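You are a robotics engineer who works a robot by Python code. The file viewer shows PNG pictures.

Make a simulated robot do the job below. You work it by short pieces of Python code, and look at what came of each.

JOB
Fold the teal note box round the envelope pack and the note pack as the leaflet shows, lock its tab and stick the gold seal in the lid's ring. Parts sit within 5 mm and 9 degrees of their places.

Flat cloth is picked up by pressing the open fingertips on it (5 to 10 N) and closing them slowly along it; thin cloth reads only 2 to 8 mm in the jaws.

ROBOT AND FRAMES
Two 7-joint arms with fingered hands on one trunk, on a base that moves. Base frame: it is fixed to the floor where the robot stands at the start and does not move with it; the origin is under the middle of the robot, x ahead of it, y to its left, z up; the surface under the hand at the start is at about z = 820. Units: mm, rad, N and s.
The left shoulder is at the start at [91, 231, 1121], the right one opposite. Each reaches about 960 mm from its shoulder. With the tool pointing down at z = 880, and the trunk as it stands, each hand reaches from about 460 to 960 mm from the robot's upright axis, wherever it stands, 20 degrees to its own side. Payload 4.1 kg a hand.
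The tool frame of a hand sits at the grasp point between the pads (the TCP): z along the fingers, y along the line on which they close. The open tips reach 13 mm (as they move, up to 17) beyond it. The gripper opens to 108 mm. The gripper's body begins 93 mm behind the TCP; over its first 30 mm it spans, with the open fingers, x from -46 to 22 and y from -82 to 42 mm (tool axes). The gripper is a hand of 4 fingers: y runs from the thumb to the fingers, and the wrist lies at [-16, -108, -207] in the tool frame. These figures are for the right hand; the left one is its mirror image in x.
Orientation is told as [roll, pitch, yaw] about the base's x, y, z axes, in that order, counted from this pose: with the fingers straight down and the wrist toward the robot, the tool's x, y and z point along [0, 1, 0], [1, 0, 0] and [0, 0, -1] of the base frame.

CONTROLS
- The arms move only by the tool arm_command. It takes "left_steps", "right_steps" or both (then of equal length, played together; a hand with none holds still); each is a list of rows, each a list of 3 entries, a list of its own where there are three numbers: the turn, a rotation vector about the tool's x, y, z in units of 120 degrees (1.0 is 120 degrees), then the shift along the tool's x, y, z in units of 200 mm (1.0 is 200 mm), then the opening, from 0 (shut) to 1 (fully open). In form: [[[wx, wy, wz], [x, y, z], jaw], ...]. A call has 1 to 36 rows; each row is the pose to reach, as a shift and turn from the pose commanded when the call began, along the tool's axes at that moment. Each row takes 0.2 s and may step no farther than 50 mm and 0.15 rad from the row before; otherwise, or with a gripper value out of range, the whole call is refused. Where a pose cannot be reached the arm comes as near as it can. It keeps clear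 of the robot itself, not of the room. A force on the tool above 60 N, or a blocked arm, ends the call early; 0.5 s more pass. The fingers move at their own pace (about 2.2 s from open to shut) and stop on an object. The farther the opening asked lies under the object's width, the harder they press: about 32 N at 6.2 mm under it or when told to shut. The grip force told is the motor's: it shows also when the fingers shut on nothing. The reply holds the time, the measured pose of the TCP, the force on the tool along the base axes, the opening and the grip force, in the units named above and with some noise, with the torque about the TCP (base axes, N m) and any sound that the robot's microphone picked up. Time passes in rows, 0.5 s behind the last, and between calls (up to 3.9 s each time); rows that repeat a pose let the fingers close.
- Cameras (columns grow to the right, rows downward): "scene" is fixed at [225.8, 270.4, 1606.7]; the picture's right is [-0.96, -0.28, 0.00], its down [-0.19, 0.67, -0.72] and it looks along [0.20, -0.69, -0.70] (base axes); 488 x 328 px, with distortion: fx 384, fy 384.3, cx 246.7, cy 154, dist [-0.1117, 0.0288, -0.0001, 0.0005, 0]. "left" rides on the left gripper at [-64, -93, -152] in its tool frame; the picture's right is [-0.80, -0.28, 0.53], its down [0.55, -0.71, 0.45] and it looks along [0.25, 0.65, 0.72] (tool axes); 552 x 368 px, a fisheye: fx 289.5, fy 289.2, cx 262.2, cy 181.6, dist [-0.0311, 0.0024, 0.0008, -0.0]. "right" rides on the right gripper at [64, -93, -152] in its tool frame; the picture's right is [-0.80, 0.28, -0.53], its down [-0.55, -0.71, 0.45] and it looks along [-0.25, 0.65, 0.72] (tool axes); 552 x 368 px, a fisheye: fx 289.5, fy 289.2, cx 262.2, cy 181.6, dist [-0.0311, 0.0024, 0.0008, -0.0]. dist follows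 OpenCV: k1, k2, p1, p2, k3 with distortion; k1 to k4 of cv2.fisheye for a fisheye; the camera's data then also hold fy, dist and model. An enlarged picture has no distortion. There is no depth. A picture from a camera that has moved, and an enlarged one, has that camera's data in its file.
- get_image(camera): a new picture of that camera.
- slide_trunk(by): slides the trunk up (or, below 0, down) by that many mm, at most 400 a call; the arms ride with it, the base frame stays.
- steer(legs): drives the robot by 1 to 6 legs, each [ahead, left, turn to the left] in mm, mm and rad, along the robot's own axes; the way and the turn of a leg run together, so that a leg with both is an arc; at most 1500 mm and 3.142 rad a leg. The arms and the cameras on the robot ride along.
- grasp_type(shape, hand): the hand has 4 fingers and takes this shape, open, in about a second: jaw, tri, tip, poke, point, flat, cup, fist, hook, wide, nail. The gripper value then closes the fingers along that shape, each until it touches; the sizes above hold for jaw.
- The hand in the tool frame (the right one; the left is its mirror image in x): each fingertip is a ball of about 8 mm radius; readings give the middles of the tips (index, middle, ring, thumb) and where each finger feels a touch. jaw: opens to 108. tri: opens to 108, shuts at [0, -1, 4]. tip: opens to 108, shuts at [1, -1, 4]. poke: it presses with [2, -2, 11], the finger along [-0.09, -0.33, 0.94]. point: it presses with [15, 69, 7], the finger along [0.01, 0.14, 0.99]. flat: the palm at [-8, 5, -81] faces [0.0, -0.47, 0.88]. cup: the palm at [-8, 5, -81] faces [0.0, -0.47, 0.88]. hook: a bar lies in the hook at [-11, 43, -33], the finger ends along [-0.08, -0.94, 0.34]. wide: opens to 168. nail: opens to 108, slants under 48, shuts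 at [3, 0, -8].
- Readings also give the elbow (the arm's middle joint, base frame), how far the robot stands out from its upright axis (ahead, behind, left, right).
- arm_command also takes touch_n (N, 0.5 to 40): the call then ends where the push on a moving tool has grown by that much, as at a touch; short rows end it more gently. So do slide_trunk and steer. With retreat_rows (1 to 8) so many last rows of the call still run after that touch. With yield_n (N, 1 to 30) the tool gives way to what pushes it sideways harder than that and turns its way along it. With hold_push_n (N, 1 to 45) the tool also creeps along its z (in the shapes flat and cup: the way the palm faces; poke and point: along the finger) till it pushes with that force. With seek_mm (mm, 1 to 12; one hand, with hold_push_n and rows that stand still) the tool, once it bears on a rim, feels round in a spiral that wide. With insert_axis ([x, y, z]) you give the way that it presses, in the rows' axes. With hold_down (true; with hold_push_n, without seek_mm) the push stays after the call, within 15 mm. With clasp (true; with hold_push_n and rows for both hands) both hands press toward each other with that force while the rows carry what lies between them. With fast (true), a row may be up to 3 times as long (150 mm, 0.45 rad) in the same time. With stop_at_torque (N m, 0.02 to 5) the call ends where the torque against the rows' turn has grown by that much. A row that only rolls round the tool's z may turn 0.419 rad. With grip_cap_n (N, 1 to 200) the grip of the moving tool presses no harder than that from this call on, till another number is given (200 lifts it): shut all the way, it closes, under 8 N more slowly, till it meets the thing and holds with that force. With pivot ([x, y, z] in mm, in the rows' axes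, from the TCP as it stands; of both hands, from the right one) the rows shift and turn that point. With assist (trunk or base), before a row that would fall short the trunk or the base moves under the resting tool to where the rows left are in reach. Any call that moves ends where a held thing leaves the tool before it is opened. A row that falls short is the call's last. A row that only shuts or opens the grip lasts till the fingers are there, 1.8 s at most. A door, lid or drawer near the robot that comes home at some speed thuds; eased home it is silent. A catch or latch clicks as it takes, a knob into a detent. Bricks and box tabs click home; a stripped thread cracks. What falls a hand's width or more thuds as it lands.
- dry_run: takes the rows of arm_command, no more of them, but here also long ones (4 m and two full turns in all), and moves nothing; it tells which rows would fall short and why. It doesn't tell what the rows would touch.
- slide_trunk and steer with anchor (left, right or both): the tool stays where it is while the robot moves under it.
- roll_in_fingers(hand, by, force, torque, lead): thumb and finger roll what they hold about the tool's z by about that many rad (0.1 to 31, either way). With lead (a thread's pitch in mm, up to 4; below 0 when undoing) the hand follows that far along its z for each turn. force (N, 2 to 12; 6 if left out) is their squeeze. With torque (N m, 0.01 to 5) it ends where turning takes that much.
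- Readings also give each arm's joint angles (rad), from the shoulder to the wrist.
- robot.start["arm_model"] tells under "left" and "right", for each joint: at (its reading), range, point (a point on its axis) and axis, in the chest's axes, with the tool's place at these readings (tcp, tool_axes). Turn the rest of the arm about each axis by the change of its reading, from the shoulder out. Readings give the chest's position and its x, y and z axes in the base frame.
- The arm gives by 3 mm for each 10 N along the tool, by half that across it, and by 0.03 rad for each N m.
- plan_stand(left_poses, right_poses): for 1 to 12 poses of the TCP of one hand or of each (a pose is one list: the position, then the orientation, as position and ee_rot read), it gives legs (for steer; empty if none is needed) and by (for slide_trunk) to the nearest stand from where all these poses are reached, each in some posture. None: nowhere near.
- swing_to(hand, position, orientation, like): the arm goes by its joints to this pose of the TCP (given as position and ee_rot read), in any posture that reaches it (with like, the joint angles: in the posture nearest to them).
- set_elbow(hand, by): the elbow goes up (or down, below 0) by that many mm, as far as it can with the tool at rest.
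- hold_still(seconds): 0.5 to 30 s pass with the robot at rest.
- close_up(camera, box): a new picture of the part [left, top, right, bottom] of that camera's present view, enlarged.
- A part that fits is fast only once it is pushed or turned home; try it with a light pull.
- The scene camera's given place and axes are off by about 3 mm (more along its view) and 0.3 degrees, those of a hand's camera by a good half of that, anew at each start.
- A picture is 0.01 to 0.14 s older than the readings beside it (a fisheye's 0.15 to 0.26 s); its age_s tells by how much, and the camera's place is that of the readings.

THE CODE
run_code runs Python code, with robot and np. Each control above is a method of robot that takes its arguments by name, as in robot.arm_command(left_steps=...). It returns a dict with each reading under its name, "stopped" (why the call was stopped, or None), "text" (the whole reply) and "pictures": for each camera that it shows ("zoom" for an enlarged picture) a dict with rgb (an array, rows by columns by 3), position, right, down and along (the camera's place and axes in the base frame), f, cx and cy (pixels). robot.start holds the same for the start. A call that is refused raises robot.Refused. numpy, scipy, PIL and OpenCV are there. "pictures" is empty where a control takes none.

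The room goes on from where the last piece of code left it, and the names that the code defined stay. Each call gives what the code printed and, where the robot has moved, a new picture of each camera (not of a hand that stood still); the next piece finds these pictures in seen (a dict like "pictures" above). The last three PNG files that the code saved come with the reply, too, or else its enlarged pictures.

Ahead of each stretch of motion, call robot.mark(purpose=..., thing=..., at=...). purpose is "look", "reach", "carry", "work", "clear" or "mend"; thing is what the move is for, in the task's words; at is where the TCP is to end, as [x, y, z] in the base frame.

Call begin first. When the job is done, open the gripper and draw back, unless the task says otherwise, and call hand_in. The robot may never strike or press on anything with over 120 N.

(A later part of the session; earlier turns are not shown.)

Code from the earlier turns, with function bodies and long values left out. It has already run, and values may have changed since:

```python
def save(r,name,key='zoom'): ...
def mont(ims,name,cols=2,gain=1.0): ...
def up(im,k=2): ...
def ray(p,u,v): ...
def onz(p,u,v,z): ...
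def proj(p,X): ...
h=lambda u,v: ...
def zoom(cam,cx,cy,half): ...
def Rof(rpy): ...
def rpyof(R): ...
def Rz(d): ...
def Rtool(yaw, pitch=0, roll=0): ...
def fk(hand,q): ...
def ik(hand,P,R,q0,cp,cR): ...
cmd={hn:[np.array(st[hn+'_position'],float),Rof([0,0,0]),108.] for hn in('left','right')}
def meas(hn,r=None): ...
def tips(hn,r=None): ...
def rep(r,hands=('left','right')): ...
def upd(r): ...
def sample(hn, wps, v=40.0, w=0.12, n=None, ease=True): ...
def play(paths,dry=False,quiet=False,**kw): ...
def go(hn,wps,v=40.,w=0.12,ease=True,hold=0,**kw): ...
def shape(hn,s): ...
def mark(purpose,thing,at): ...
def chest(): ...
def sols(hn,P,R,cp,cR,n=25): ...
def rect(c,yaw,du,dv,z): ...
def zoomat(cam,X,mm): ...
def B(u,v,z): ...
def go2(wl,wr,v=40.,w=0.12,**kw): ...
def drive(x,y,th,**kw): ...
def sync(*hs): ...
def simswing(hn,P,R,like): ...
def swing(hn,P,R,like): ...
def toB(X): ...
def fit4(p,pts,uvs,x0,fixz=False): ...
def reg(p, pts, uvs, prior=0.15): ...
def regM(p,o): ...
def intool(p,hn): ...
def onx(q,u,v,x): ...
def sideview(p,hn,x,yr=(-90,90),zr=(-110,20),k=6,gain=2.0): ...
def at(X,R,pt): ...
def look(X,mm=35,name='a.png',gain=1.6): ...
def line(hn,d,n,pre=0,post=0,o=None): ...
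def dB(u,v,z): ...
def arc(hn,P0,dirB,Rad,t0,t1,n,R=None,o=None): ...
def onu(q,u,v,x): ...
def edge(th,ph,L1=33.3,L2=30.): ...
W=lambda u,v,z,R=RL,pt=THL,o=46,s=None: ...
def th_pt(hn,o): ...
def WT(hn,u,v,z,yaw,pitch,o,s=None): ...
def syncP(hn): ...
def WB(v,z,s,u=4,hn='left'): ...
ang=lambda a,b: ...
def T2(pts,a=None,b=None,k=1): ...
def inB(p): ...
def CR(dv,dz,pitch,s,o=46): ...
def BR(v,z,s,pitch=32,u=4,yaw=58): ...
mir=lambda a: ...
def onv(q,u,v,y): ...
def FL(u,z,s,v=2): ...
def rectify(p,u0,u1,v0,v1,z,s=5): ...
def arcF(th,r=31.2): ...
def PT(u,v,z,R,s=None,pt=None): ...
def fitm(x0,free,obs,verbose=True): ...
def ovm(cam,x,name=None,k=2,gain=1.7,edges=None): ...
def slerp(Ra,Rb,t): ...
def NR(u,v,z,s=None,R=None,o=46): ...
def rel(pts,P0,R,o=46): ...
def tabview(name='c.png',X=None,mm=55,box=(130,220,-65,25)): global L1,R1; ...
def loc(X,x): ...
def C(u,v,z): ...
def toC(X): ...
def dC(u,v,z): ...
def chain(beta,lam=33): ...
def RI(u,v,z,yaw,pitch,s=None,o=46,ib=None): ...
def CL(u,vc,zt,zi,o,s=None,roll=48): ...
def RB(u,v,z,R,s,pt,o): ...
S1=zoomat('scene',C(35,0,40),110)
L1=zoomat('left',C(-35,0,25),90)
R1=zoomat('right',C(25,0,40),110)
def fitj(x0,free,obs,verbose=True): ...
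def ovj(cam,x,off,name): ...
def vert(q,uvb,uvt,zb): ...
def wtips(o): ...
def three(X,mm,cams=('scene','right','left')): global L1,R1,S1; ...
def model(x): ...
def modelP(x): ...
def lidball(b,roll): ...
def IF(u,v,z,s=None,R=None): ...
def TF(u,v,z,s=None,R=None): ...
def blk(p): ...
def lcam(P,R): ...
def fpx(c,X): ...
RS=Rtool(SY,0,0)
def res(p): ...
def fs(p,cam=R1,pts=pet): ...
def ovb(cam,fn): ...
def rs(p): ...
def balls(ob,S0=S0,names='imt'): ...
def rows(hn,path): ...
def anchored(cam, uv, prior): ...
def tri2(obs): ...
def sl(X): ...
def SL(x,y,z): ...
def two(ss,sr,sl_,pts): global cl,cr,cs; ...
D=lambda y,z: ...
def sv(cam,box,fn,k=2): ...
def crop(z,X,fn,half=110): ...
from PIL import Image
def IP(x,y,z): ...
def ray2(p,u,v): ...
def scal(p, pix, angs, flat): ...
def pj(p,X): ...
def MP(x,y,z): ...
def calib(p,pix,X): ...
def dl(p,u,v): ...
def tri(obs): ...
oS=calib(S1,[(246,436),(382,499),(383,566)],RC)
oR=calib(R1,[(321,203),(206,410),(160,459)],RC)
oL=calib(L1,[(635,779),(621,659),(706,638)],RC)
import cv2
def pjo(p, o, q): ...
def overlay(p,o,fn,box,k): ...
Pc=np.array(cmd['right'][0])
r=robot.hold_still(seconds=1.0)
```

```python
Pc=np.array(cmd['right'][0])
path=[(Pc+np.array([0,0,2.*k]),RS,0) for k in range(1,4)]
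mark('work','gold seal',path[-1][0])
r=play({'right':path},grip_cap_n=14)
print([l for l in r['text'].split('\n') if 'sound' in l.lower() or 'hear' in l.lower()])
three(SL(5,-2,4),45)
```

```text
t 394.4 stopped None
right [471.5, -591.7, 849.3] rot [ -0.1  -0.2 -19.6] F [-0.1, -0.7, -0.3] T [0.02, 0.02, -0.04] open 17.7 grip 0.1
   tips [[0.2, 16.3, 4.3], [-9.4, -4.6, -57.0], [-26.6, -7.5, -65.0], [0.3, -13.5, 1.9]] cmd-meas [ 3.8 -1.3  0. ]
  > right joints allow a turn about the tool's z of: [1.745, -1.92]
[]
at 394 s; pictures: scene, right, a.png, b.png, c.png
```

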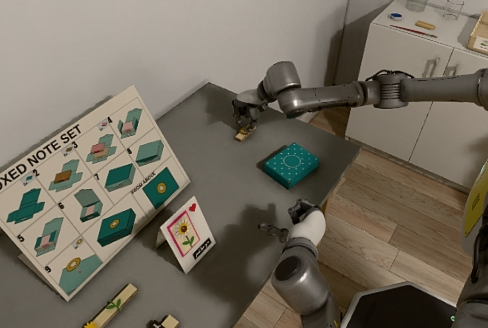

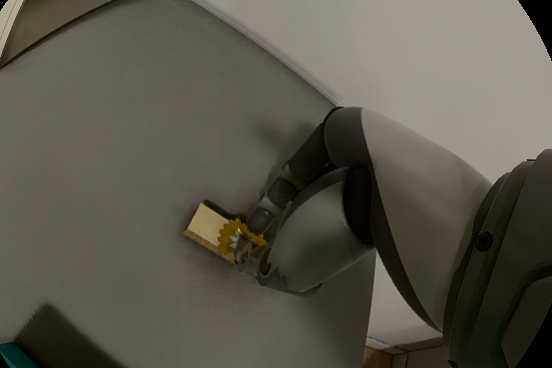

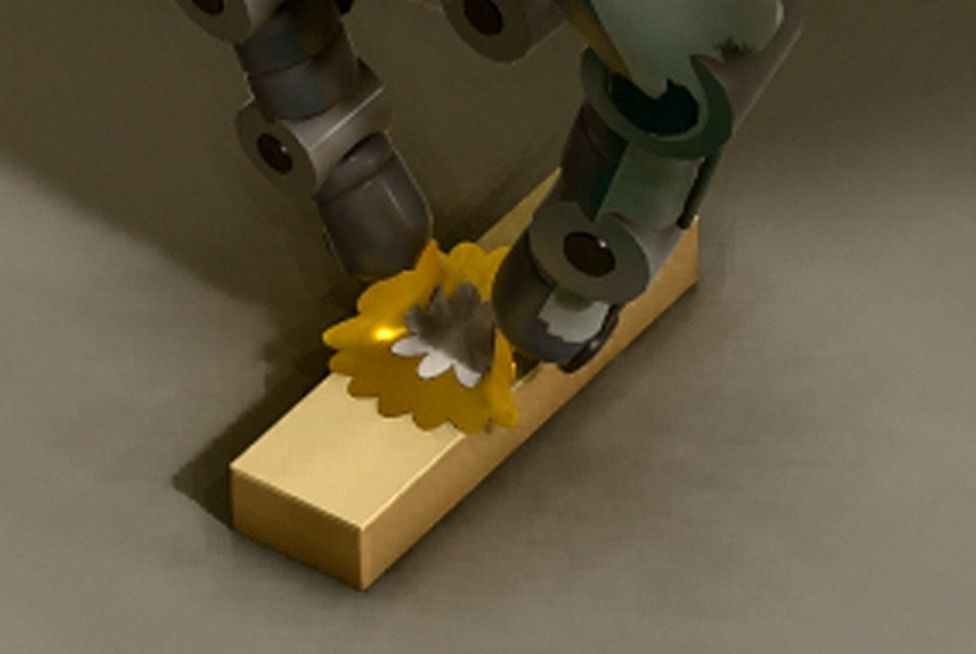

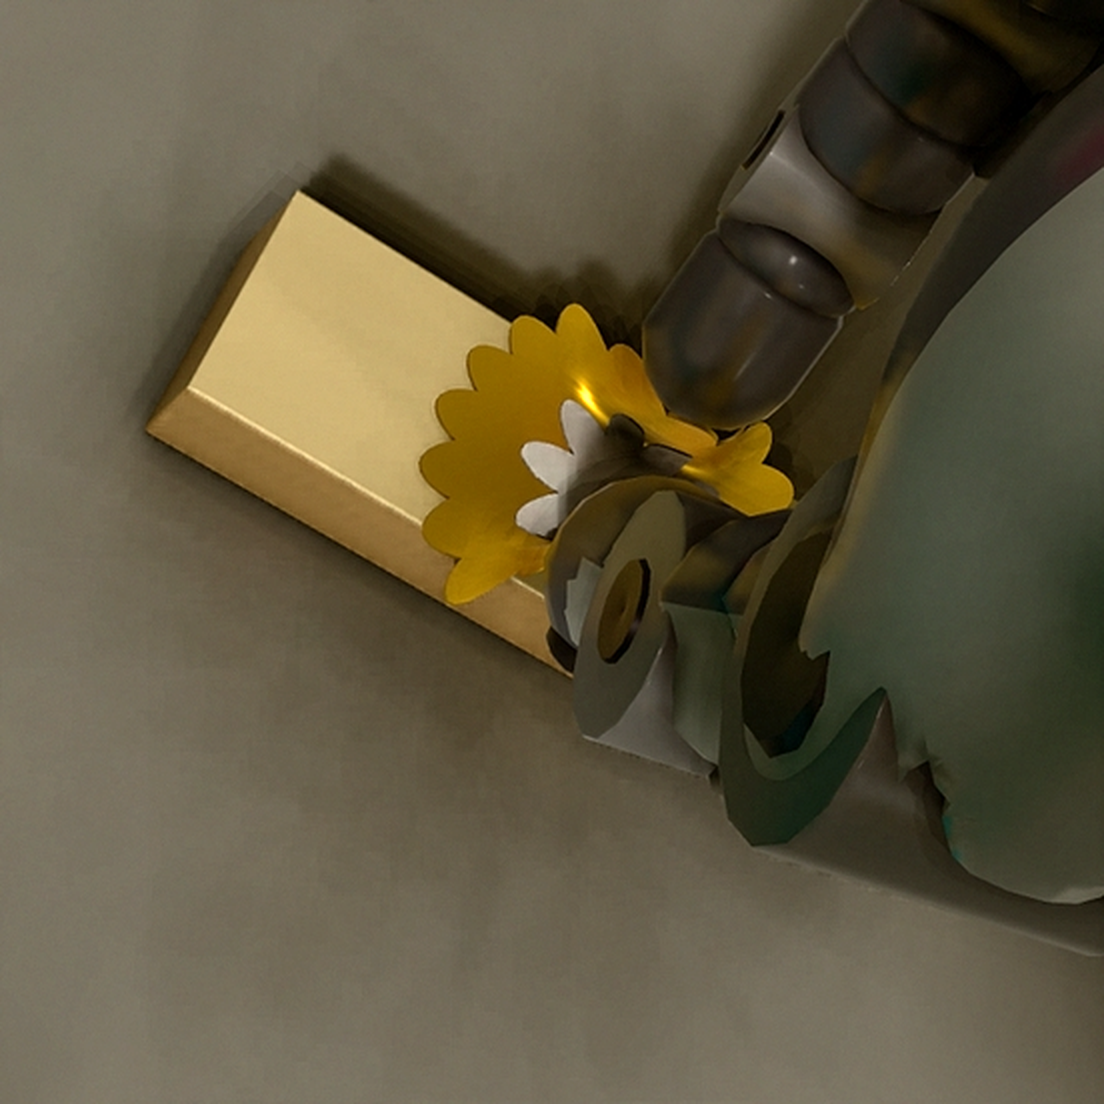

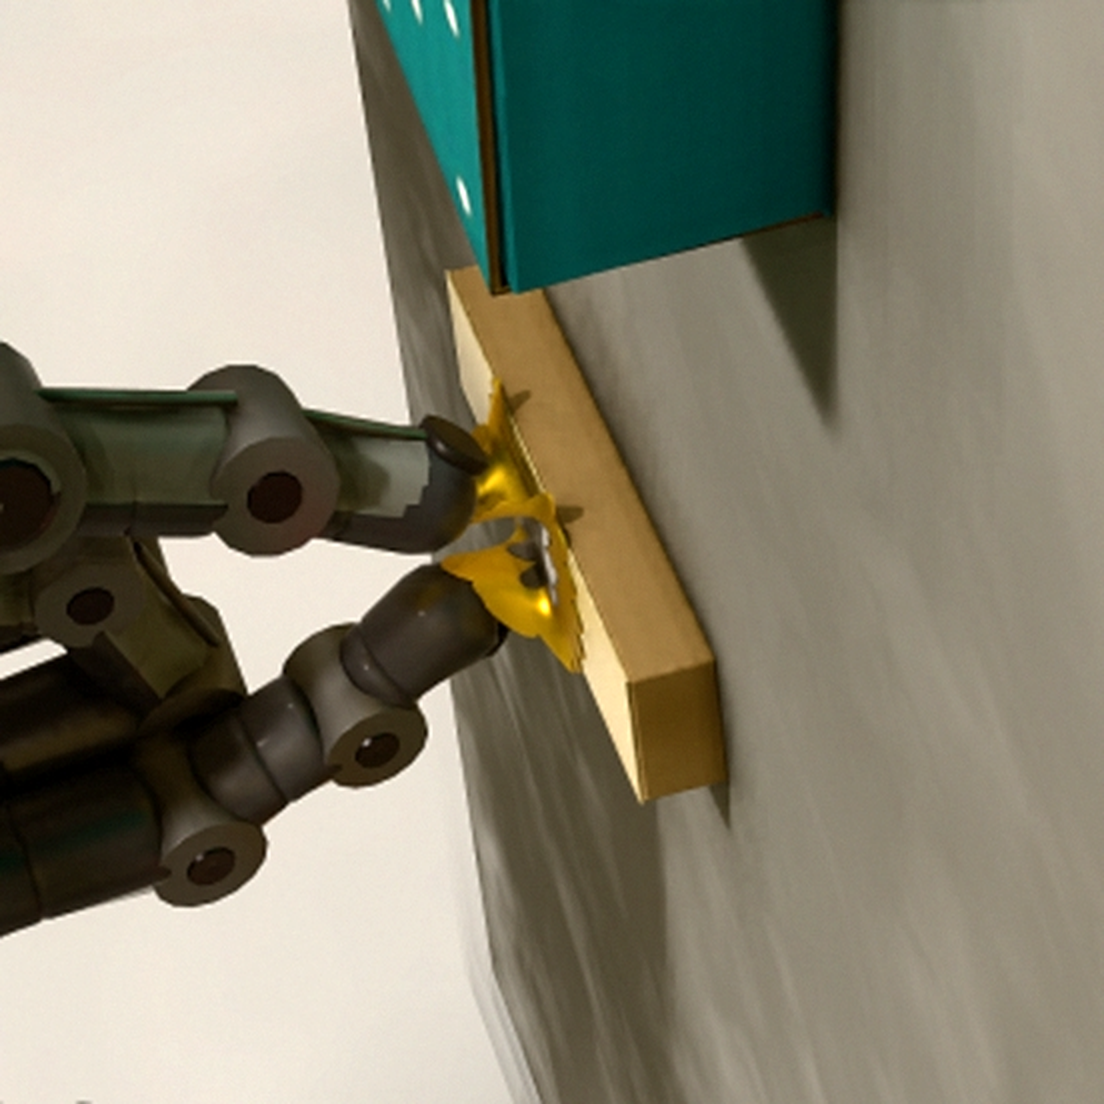

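```python
r=robot.hold_still(seconds=1.2); rep(upd(r),('right',))
three(SL(5,-2,4),45)
```

```text
t 395.6 stopped None
right [471.3, -592.0, 849.3] rot [ -0.2  -0.2 -19.6] F [-0.7, -1.1, -0.9] T [0.0, 0.0, -0.02] open 0.1 grip 13.8
   tips [[2.8, 3.8, 3.9], [-9.8, -4.9, -53.5], [-26.6, -7.4, -62.9], [0.1, -6.6, 2.3]] cmd-meas [ 4. -1.  0.]
  > left_mean force: [-0.31, -0.23, -0.2]
  > right_mean force: [0.14, -0.1, 0.33]
  > right_touch: [[3.2, -0.4, 5.5], -, -, [0.9, -0.8, 5.5]]
at 396 s; pictures: scene, right, a.png, b.png, c.png
```

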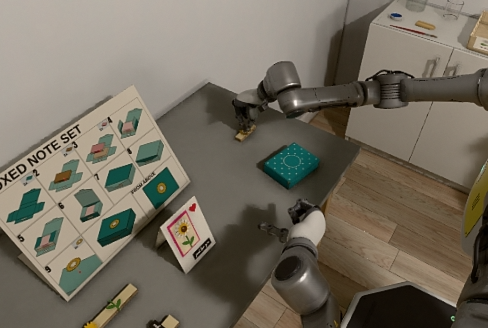

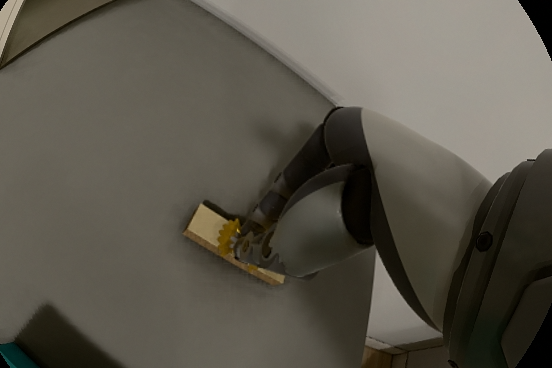

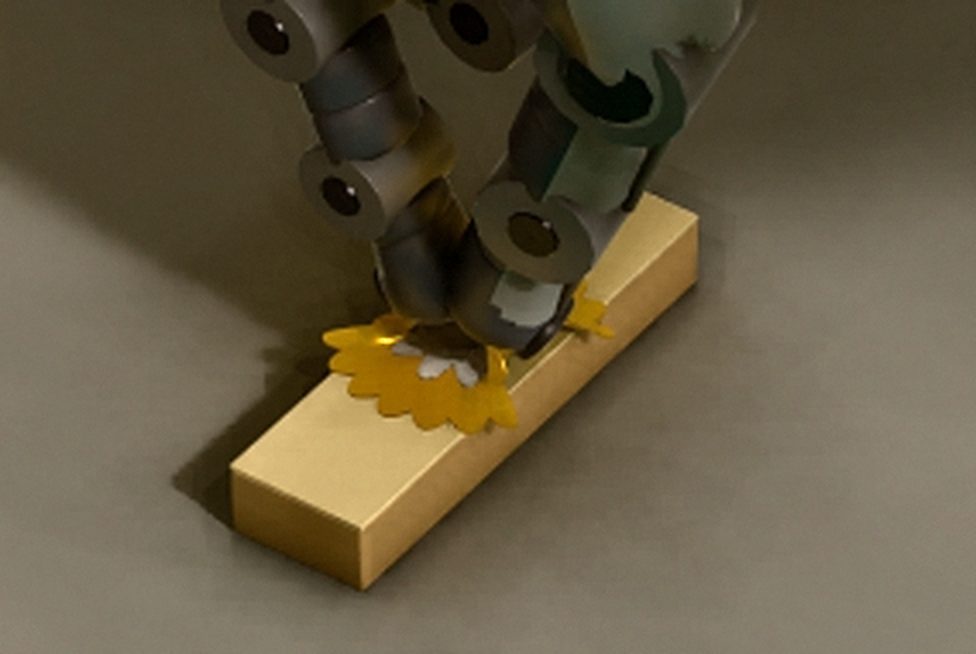

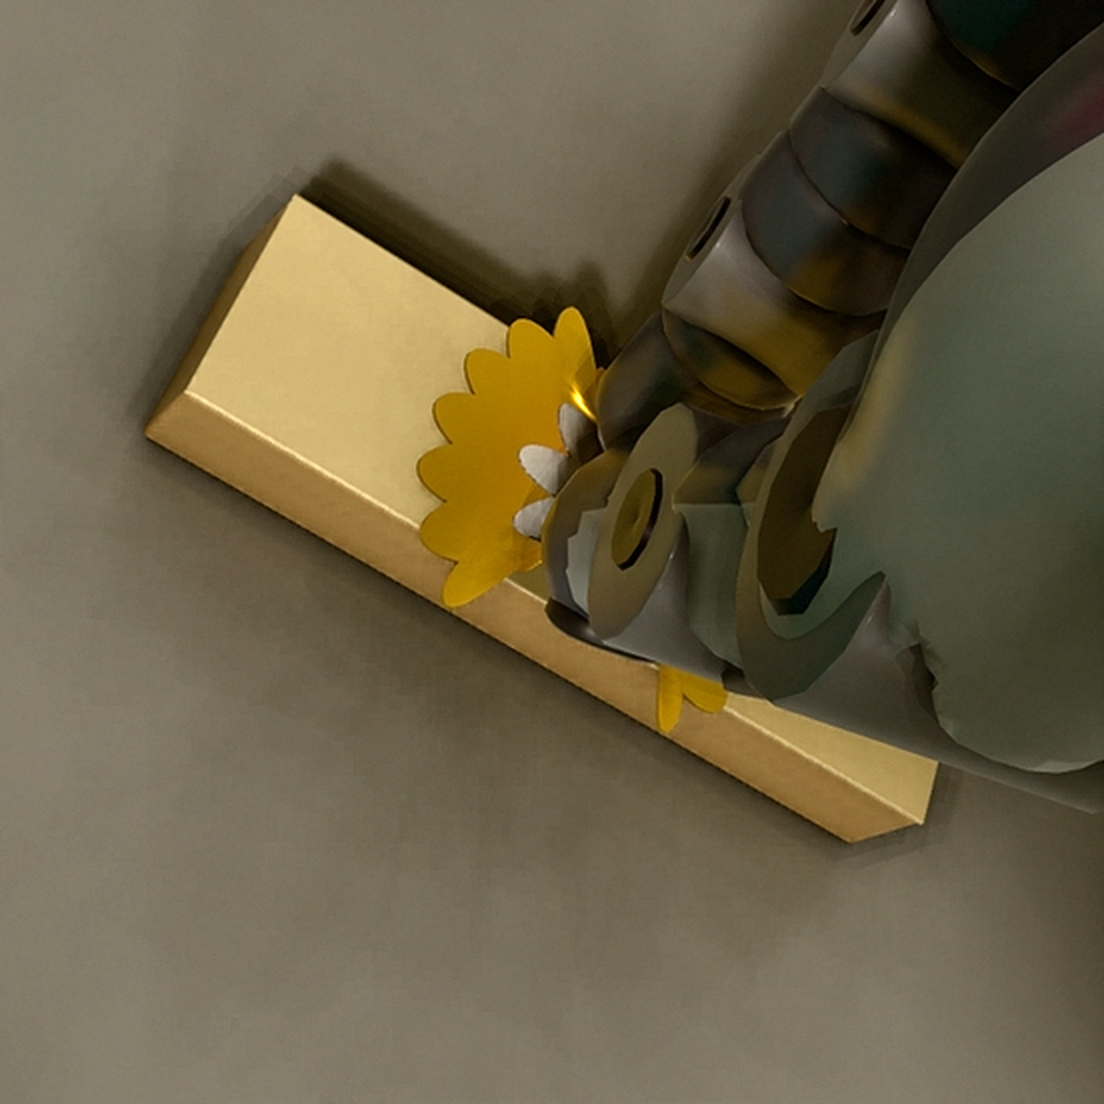

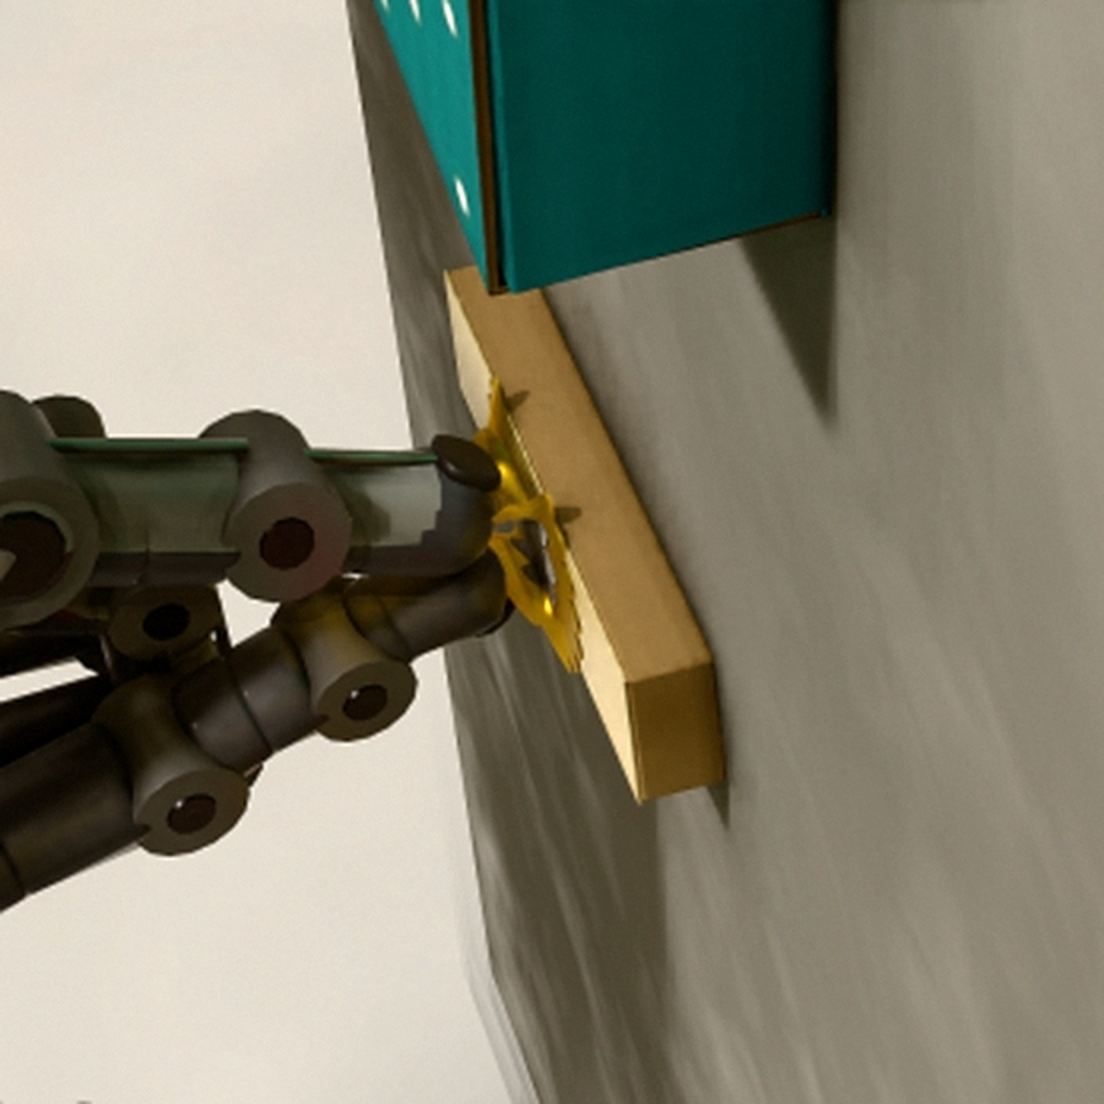

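```python
Pc=np.array(cmd['right'][0])
path=[(Pc+np.array([0,0,2.*k]),RS,0) for k in range(1,5)]
mark('work','gold seal',path[-1][0])
r=play({'right':path},grip_cap_n=24)
print([l for l in r['text'].split('\n') if 'sound' in l.lower() or 'hear' in l.lower()])
three(SL(3,-2,8),48)
```

```text
t 396.9 stopped None
right [473.0, -591.9, 856.6] rot [ -0.2  -0.2 -19.5] F [-0.2, 2.0, -3.5] T [0.01, -0.02, 0.0] open 0.1 grip 5.2
   tips [[3.2, -1.1, 2.6], [-9.3, -4.1, -60.0], [-27.4, -5.6, -68.2], [1.5, -9.0, 3.7]] cmd-meas [ 2.3 -1.1  0.7]
  > right joints allow a turn about the tool's z of: [1.745, -1.92]
[]
at 399 s; pictures: scene, right, a.png, b.png, c.png
```

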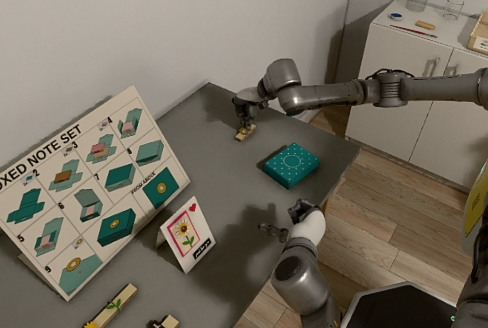

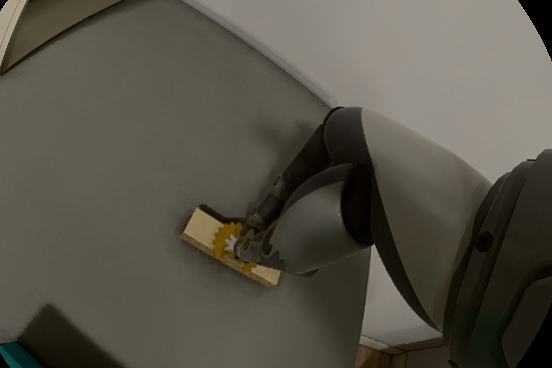

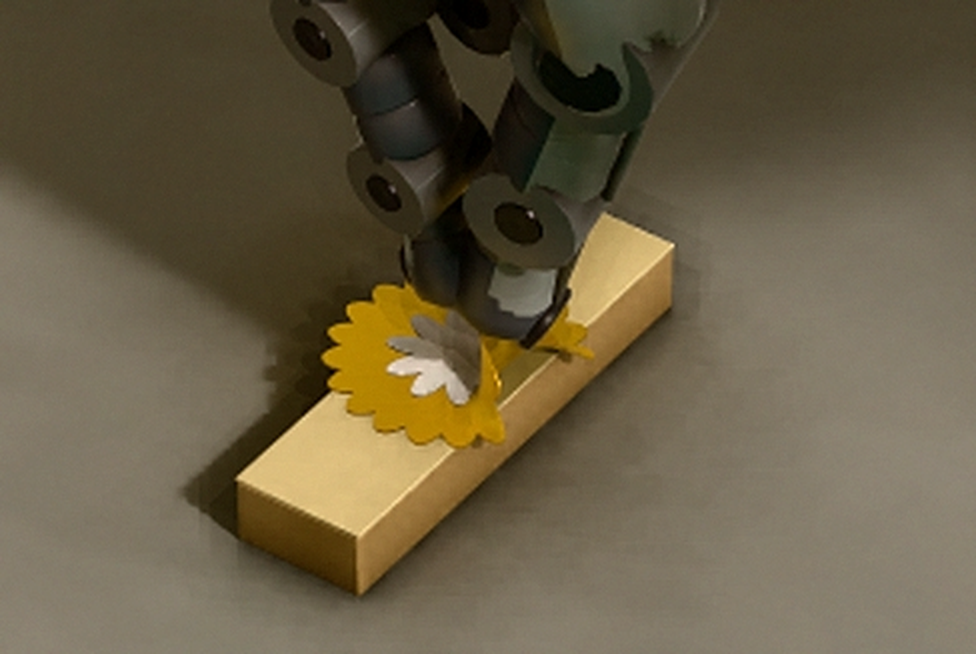

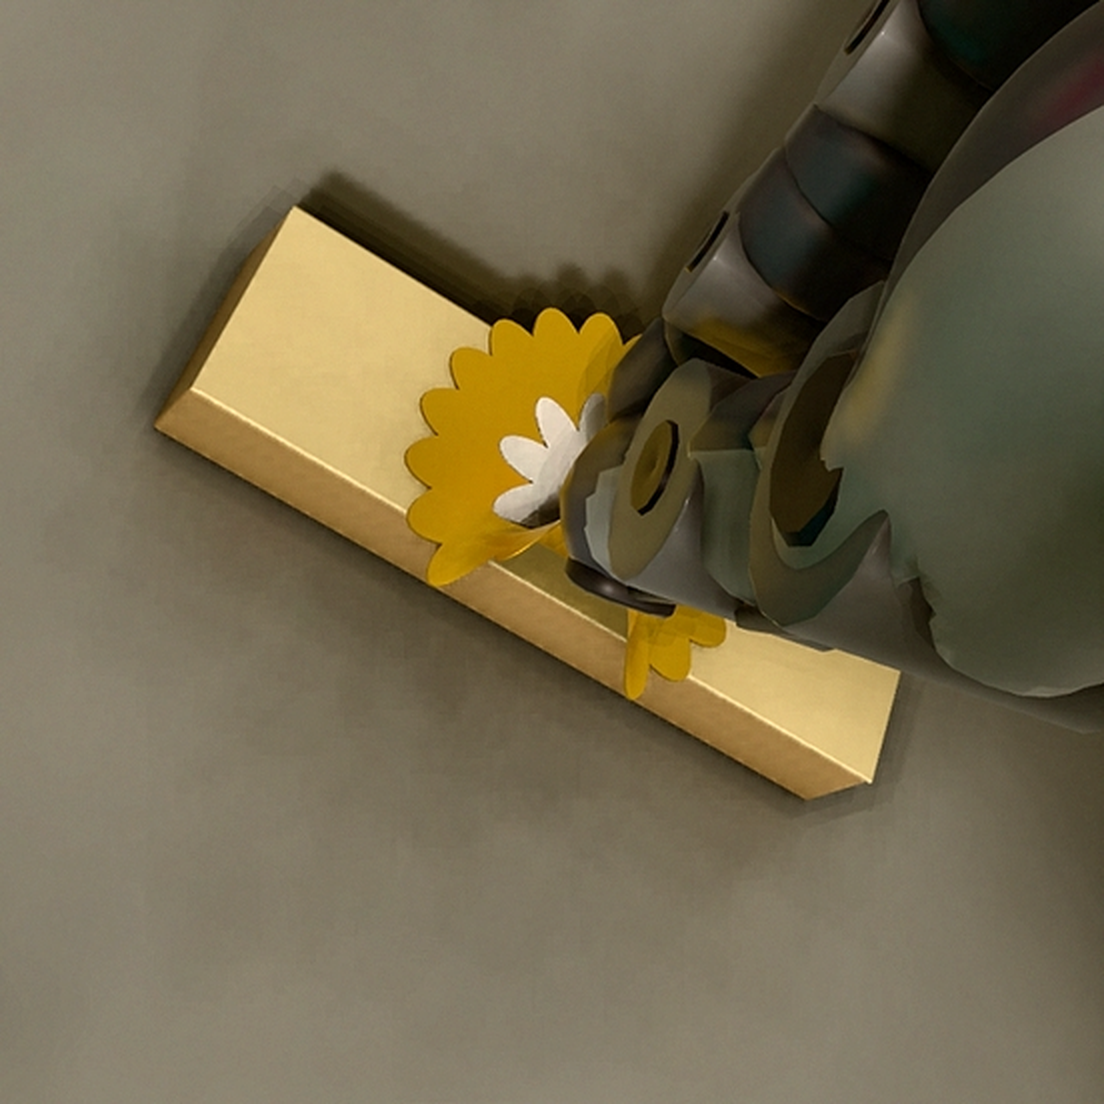

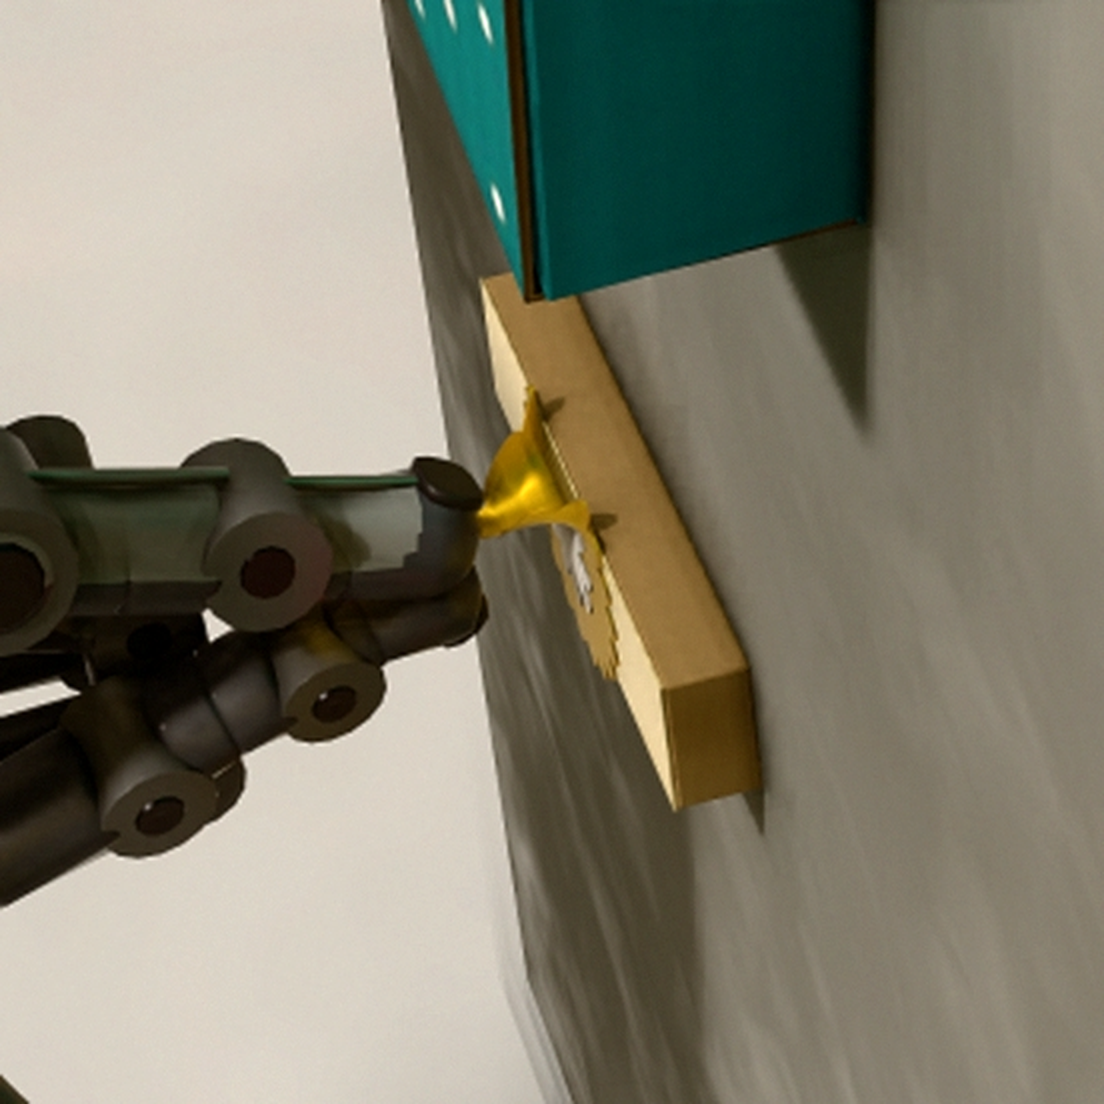

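```python
r=robot.get_image(camera='right'); print(r['text'])
three(SL(0,-6,8),25)
overlay(L1,sl(L1['position']),'c.png',[400,340,700,700],3)
```

```text
taken
at 402 s; pictures: a.png, b.png, c.png
```

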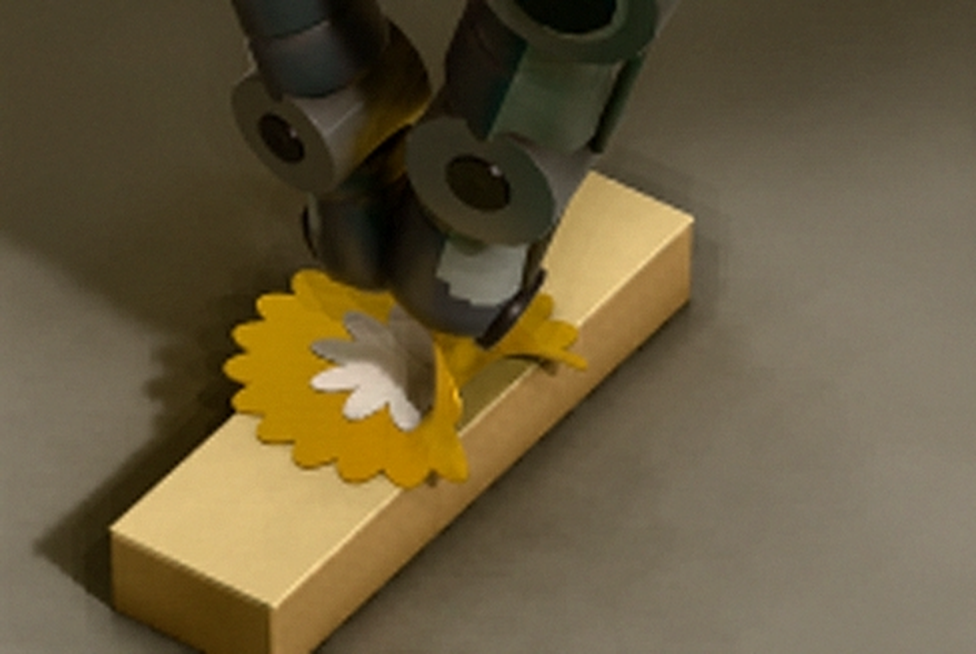

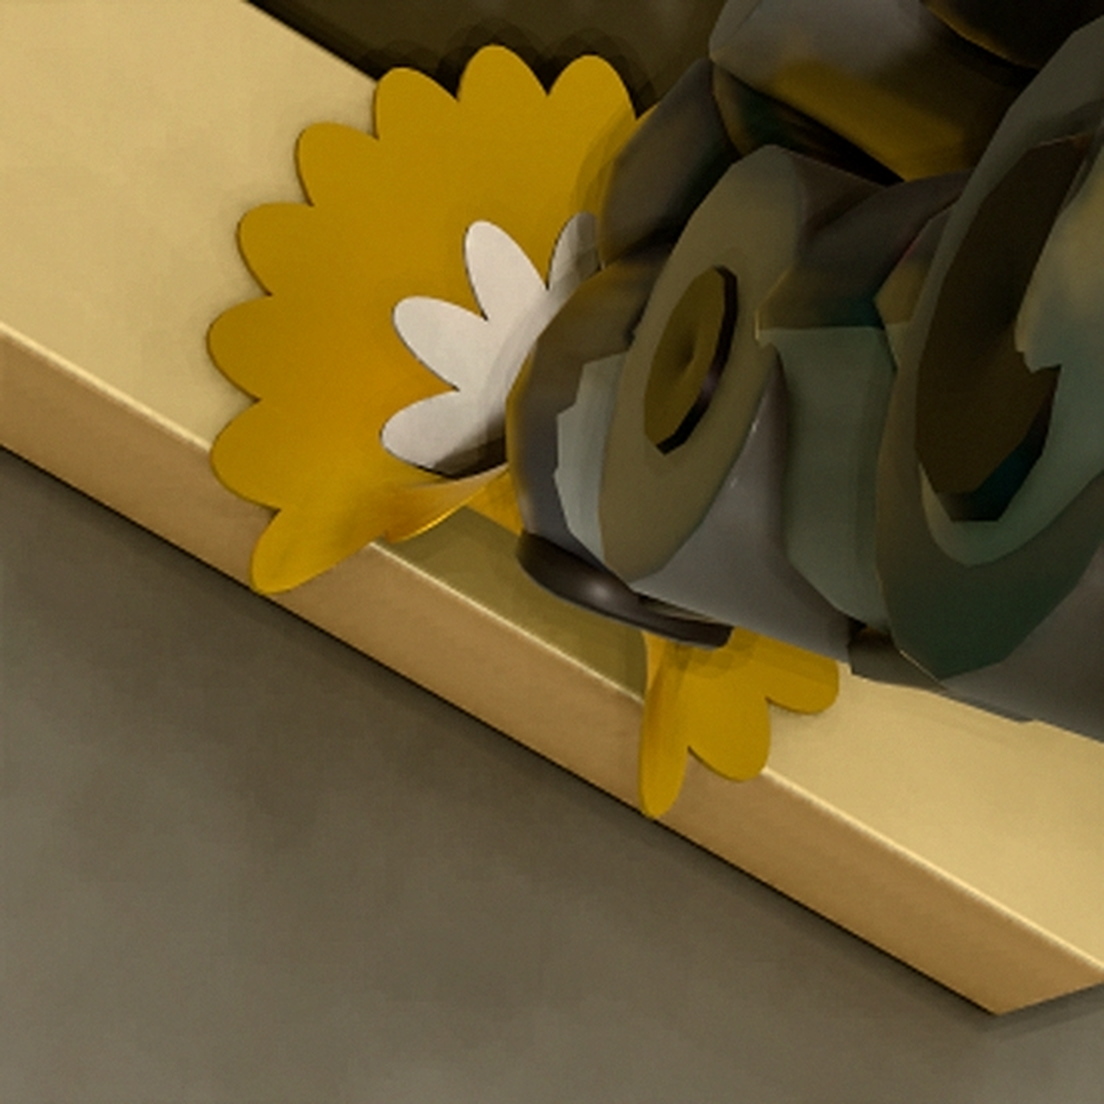

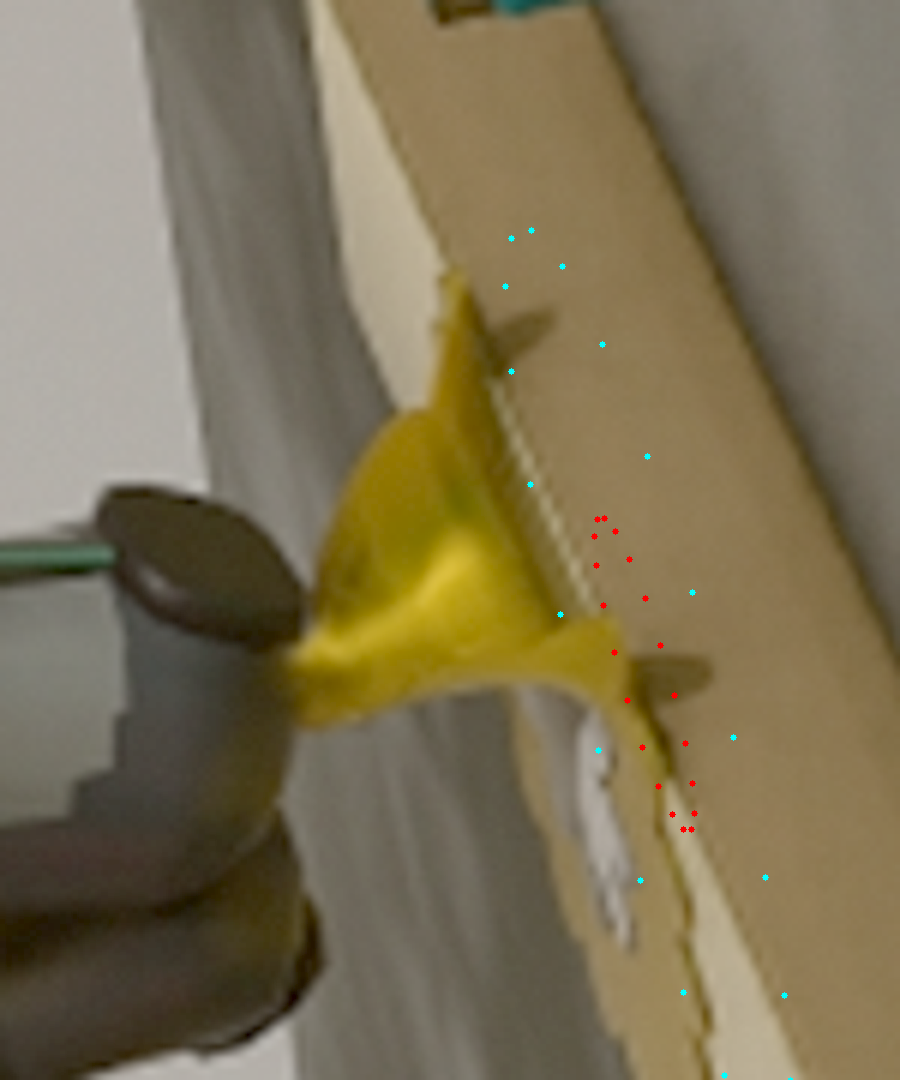

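```python
Pc=np.array(cmd['right'][0])
path=[(Pc+D(1.0*k,2.*k),RS,0) for k in range(1,5)]
mark('work','gold seal',path[-1][0])
r=play({'right':path})
print([l for l in r['text'].split('\n') if 'sound' in l.lower() or 'hear' in l.lower()])
three(SL(3,-2,10),52)
```

```text
t 402.9 stopped stopped in row 2 (right hand): the held thing left the tool; the commanded pose is now the measured one
right [470.6, -591.7, 857.9] rot [ -0.1  -0.2 -19.7] F [0.6, -0.5, 1.1] T [0.01, -0.05, 0.03] open 0.1 grip 24.0
   tips [[2.2, 2.3, 3.7], [-9.0, -4.5, -50.8], [-26.7, -7.2, -59.7], [1.5, -6.8, 4.4]] cmd-meas [0. 0. 0.]
  > right joints allow a turn about the tool's z of: [1.745, -1.92]
  > stopped in row 2 (right hand): the held thing left the tool; the commanded pose is now the measured one
[]
at 405 s; pictures: scene, a.png, b.png, c.png
```

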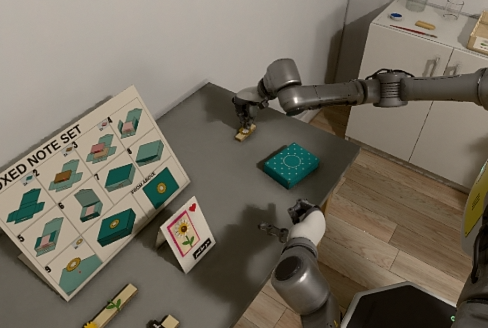

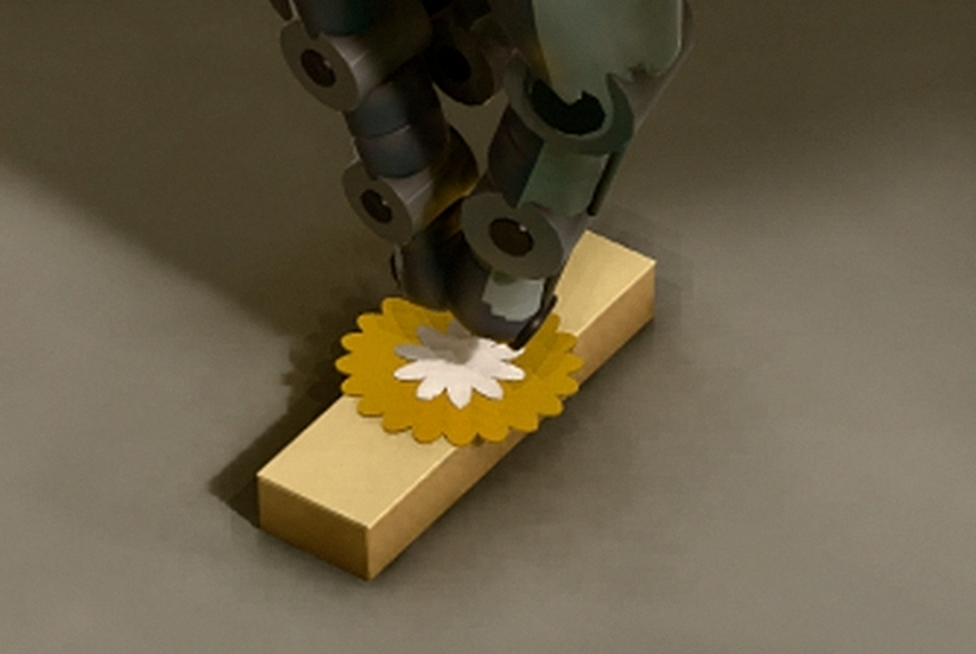

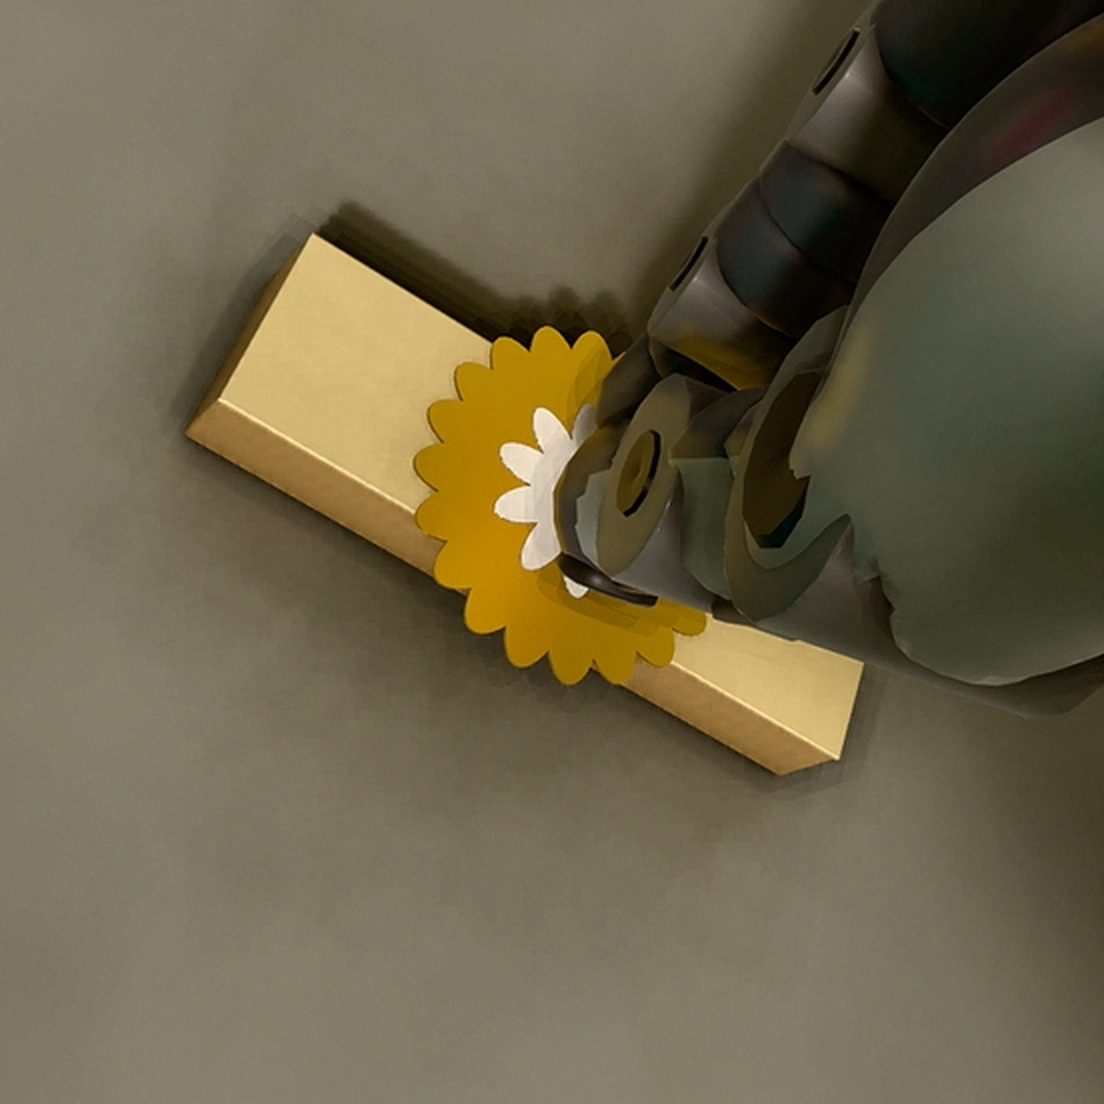

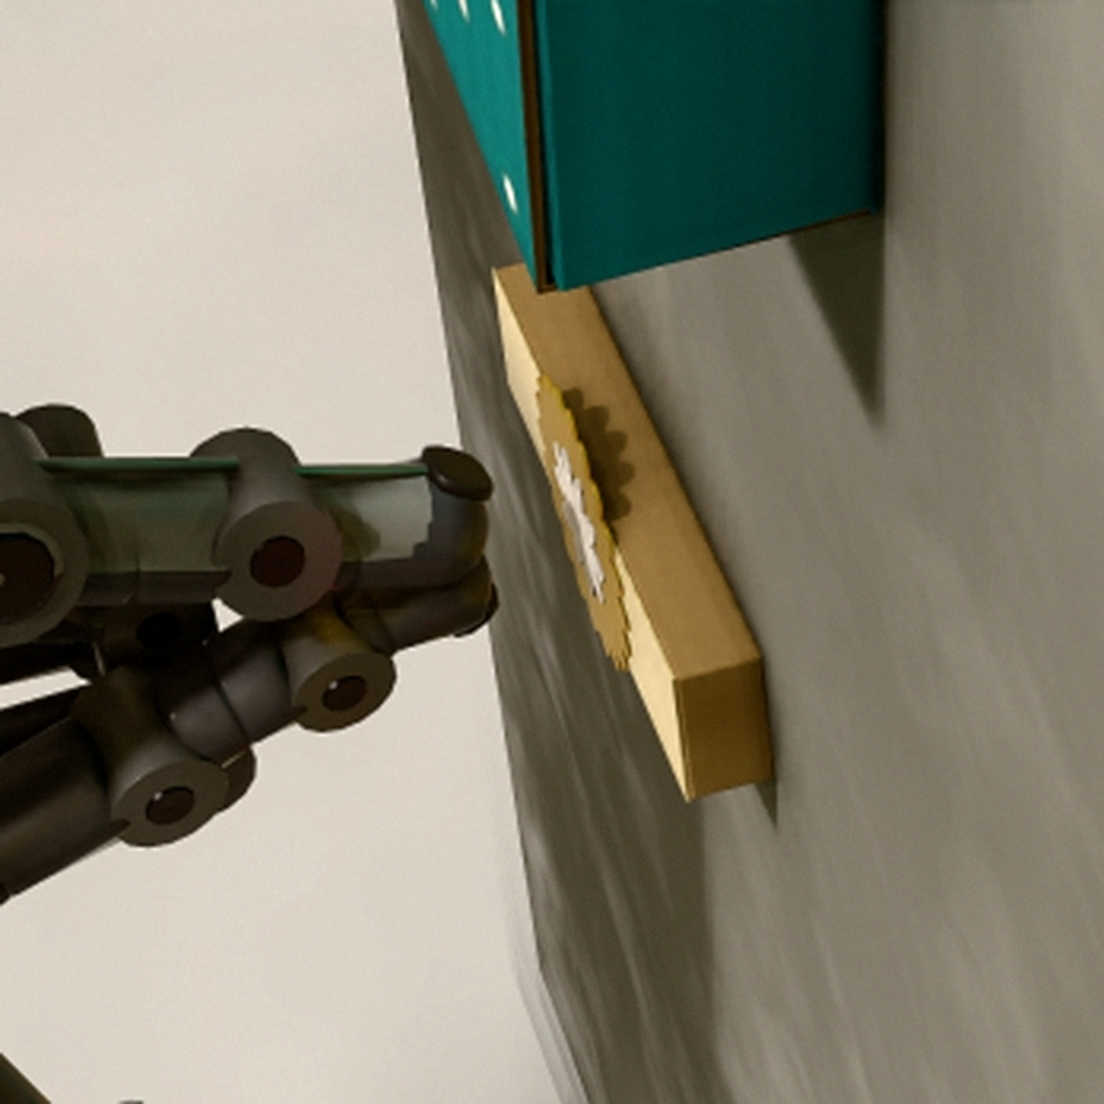

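```python
Pc=np.array(cmd['right'][0]); print(sl(Pc))
P1=SL(-1.5,2.0,10.0)
mark('mend','gold seal',P1)
r=go('right',[(SL(-1.5,2.0,17),RS,0,4),(P1,RS,0,1.5)],touch_n=4,grip_cap_n=6)
three(SL(3,0,5),50)
```

```text
[-1.3 -1.5 25.9]
t 406.6 stopped stopped in row 7 (right hand): the force on the tool changed by as much as was asked; the commanded pose now lies on the row's line, as far along as the tool got
right [476.3, -593.3, 846.9] rot [ -0.2  -0.1 -19.4] F [0.8, 0.1, 0.8] T [0.02, 0.04, 0.0] open 0.1 grip 6.2
   tips [[2.2, 2.3, 3.7], [-9.0, -4.5, -50.8], [-26.7, -7.2, -59.7], [1.5, -6.8, 4.4]] cmd-meas [0. 0. 0.]
  > right joints allow a turn about the tool's z of: [1.571, -1.92]
  > stopped in row 7 (right hand): the force on the tool changed by as much as was asked; the commanded pose now lies on the row's line, as far along as the tool got
at 408 s; pictures: scene, right, a.png, b.png, c.png
```

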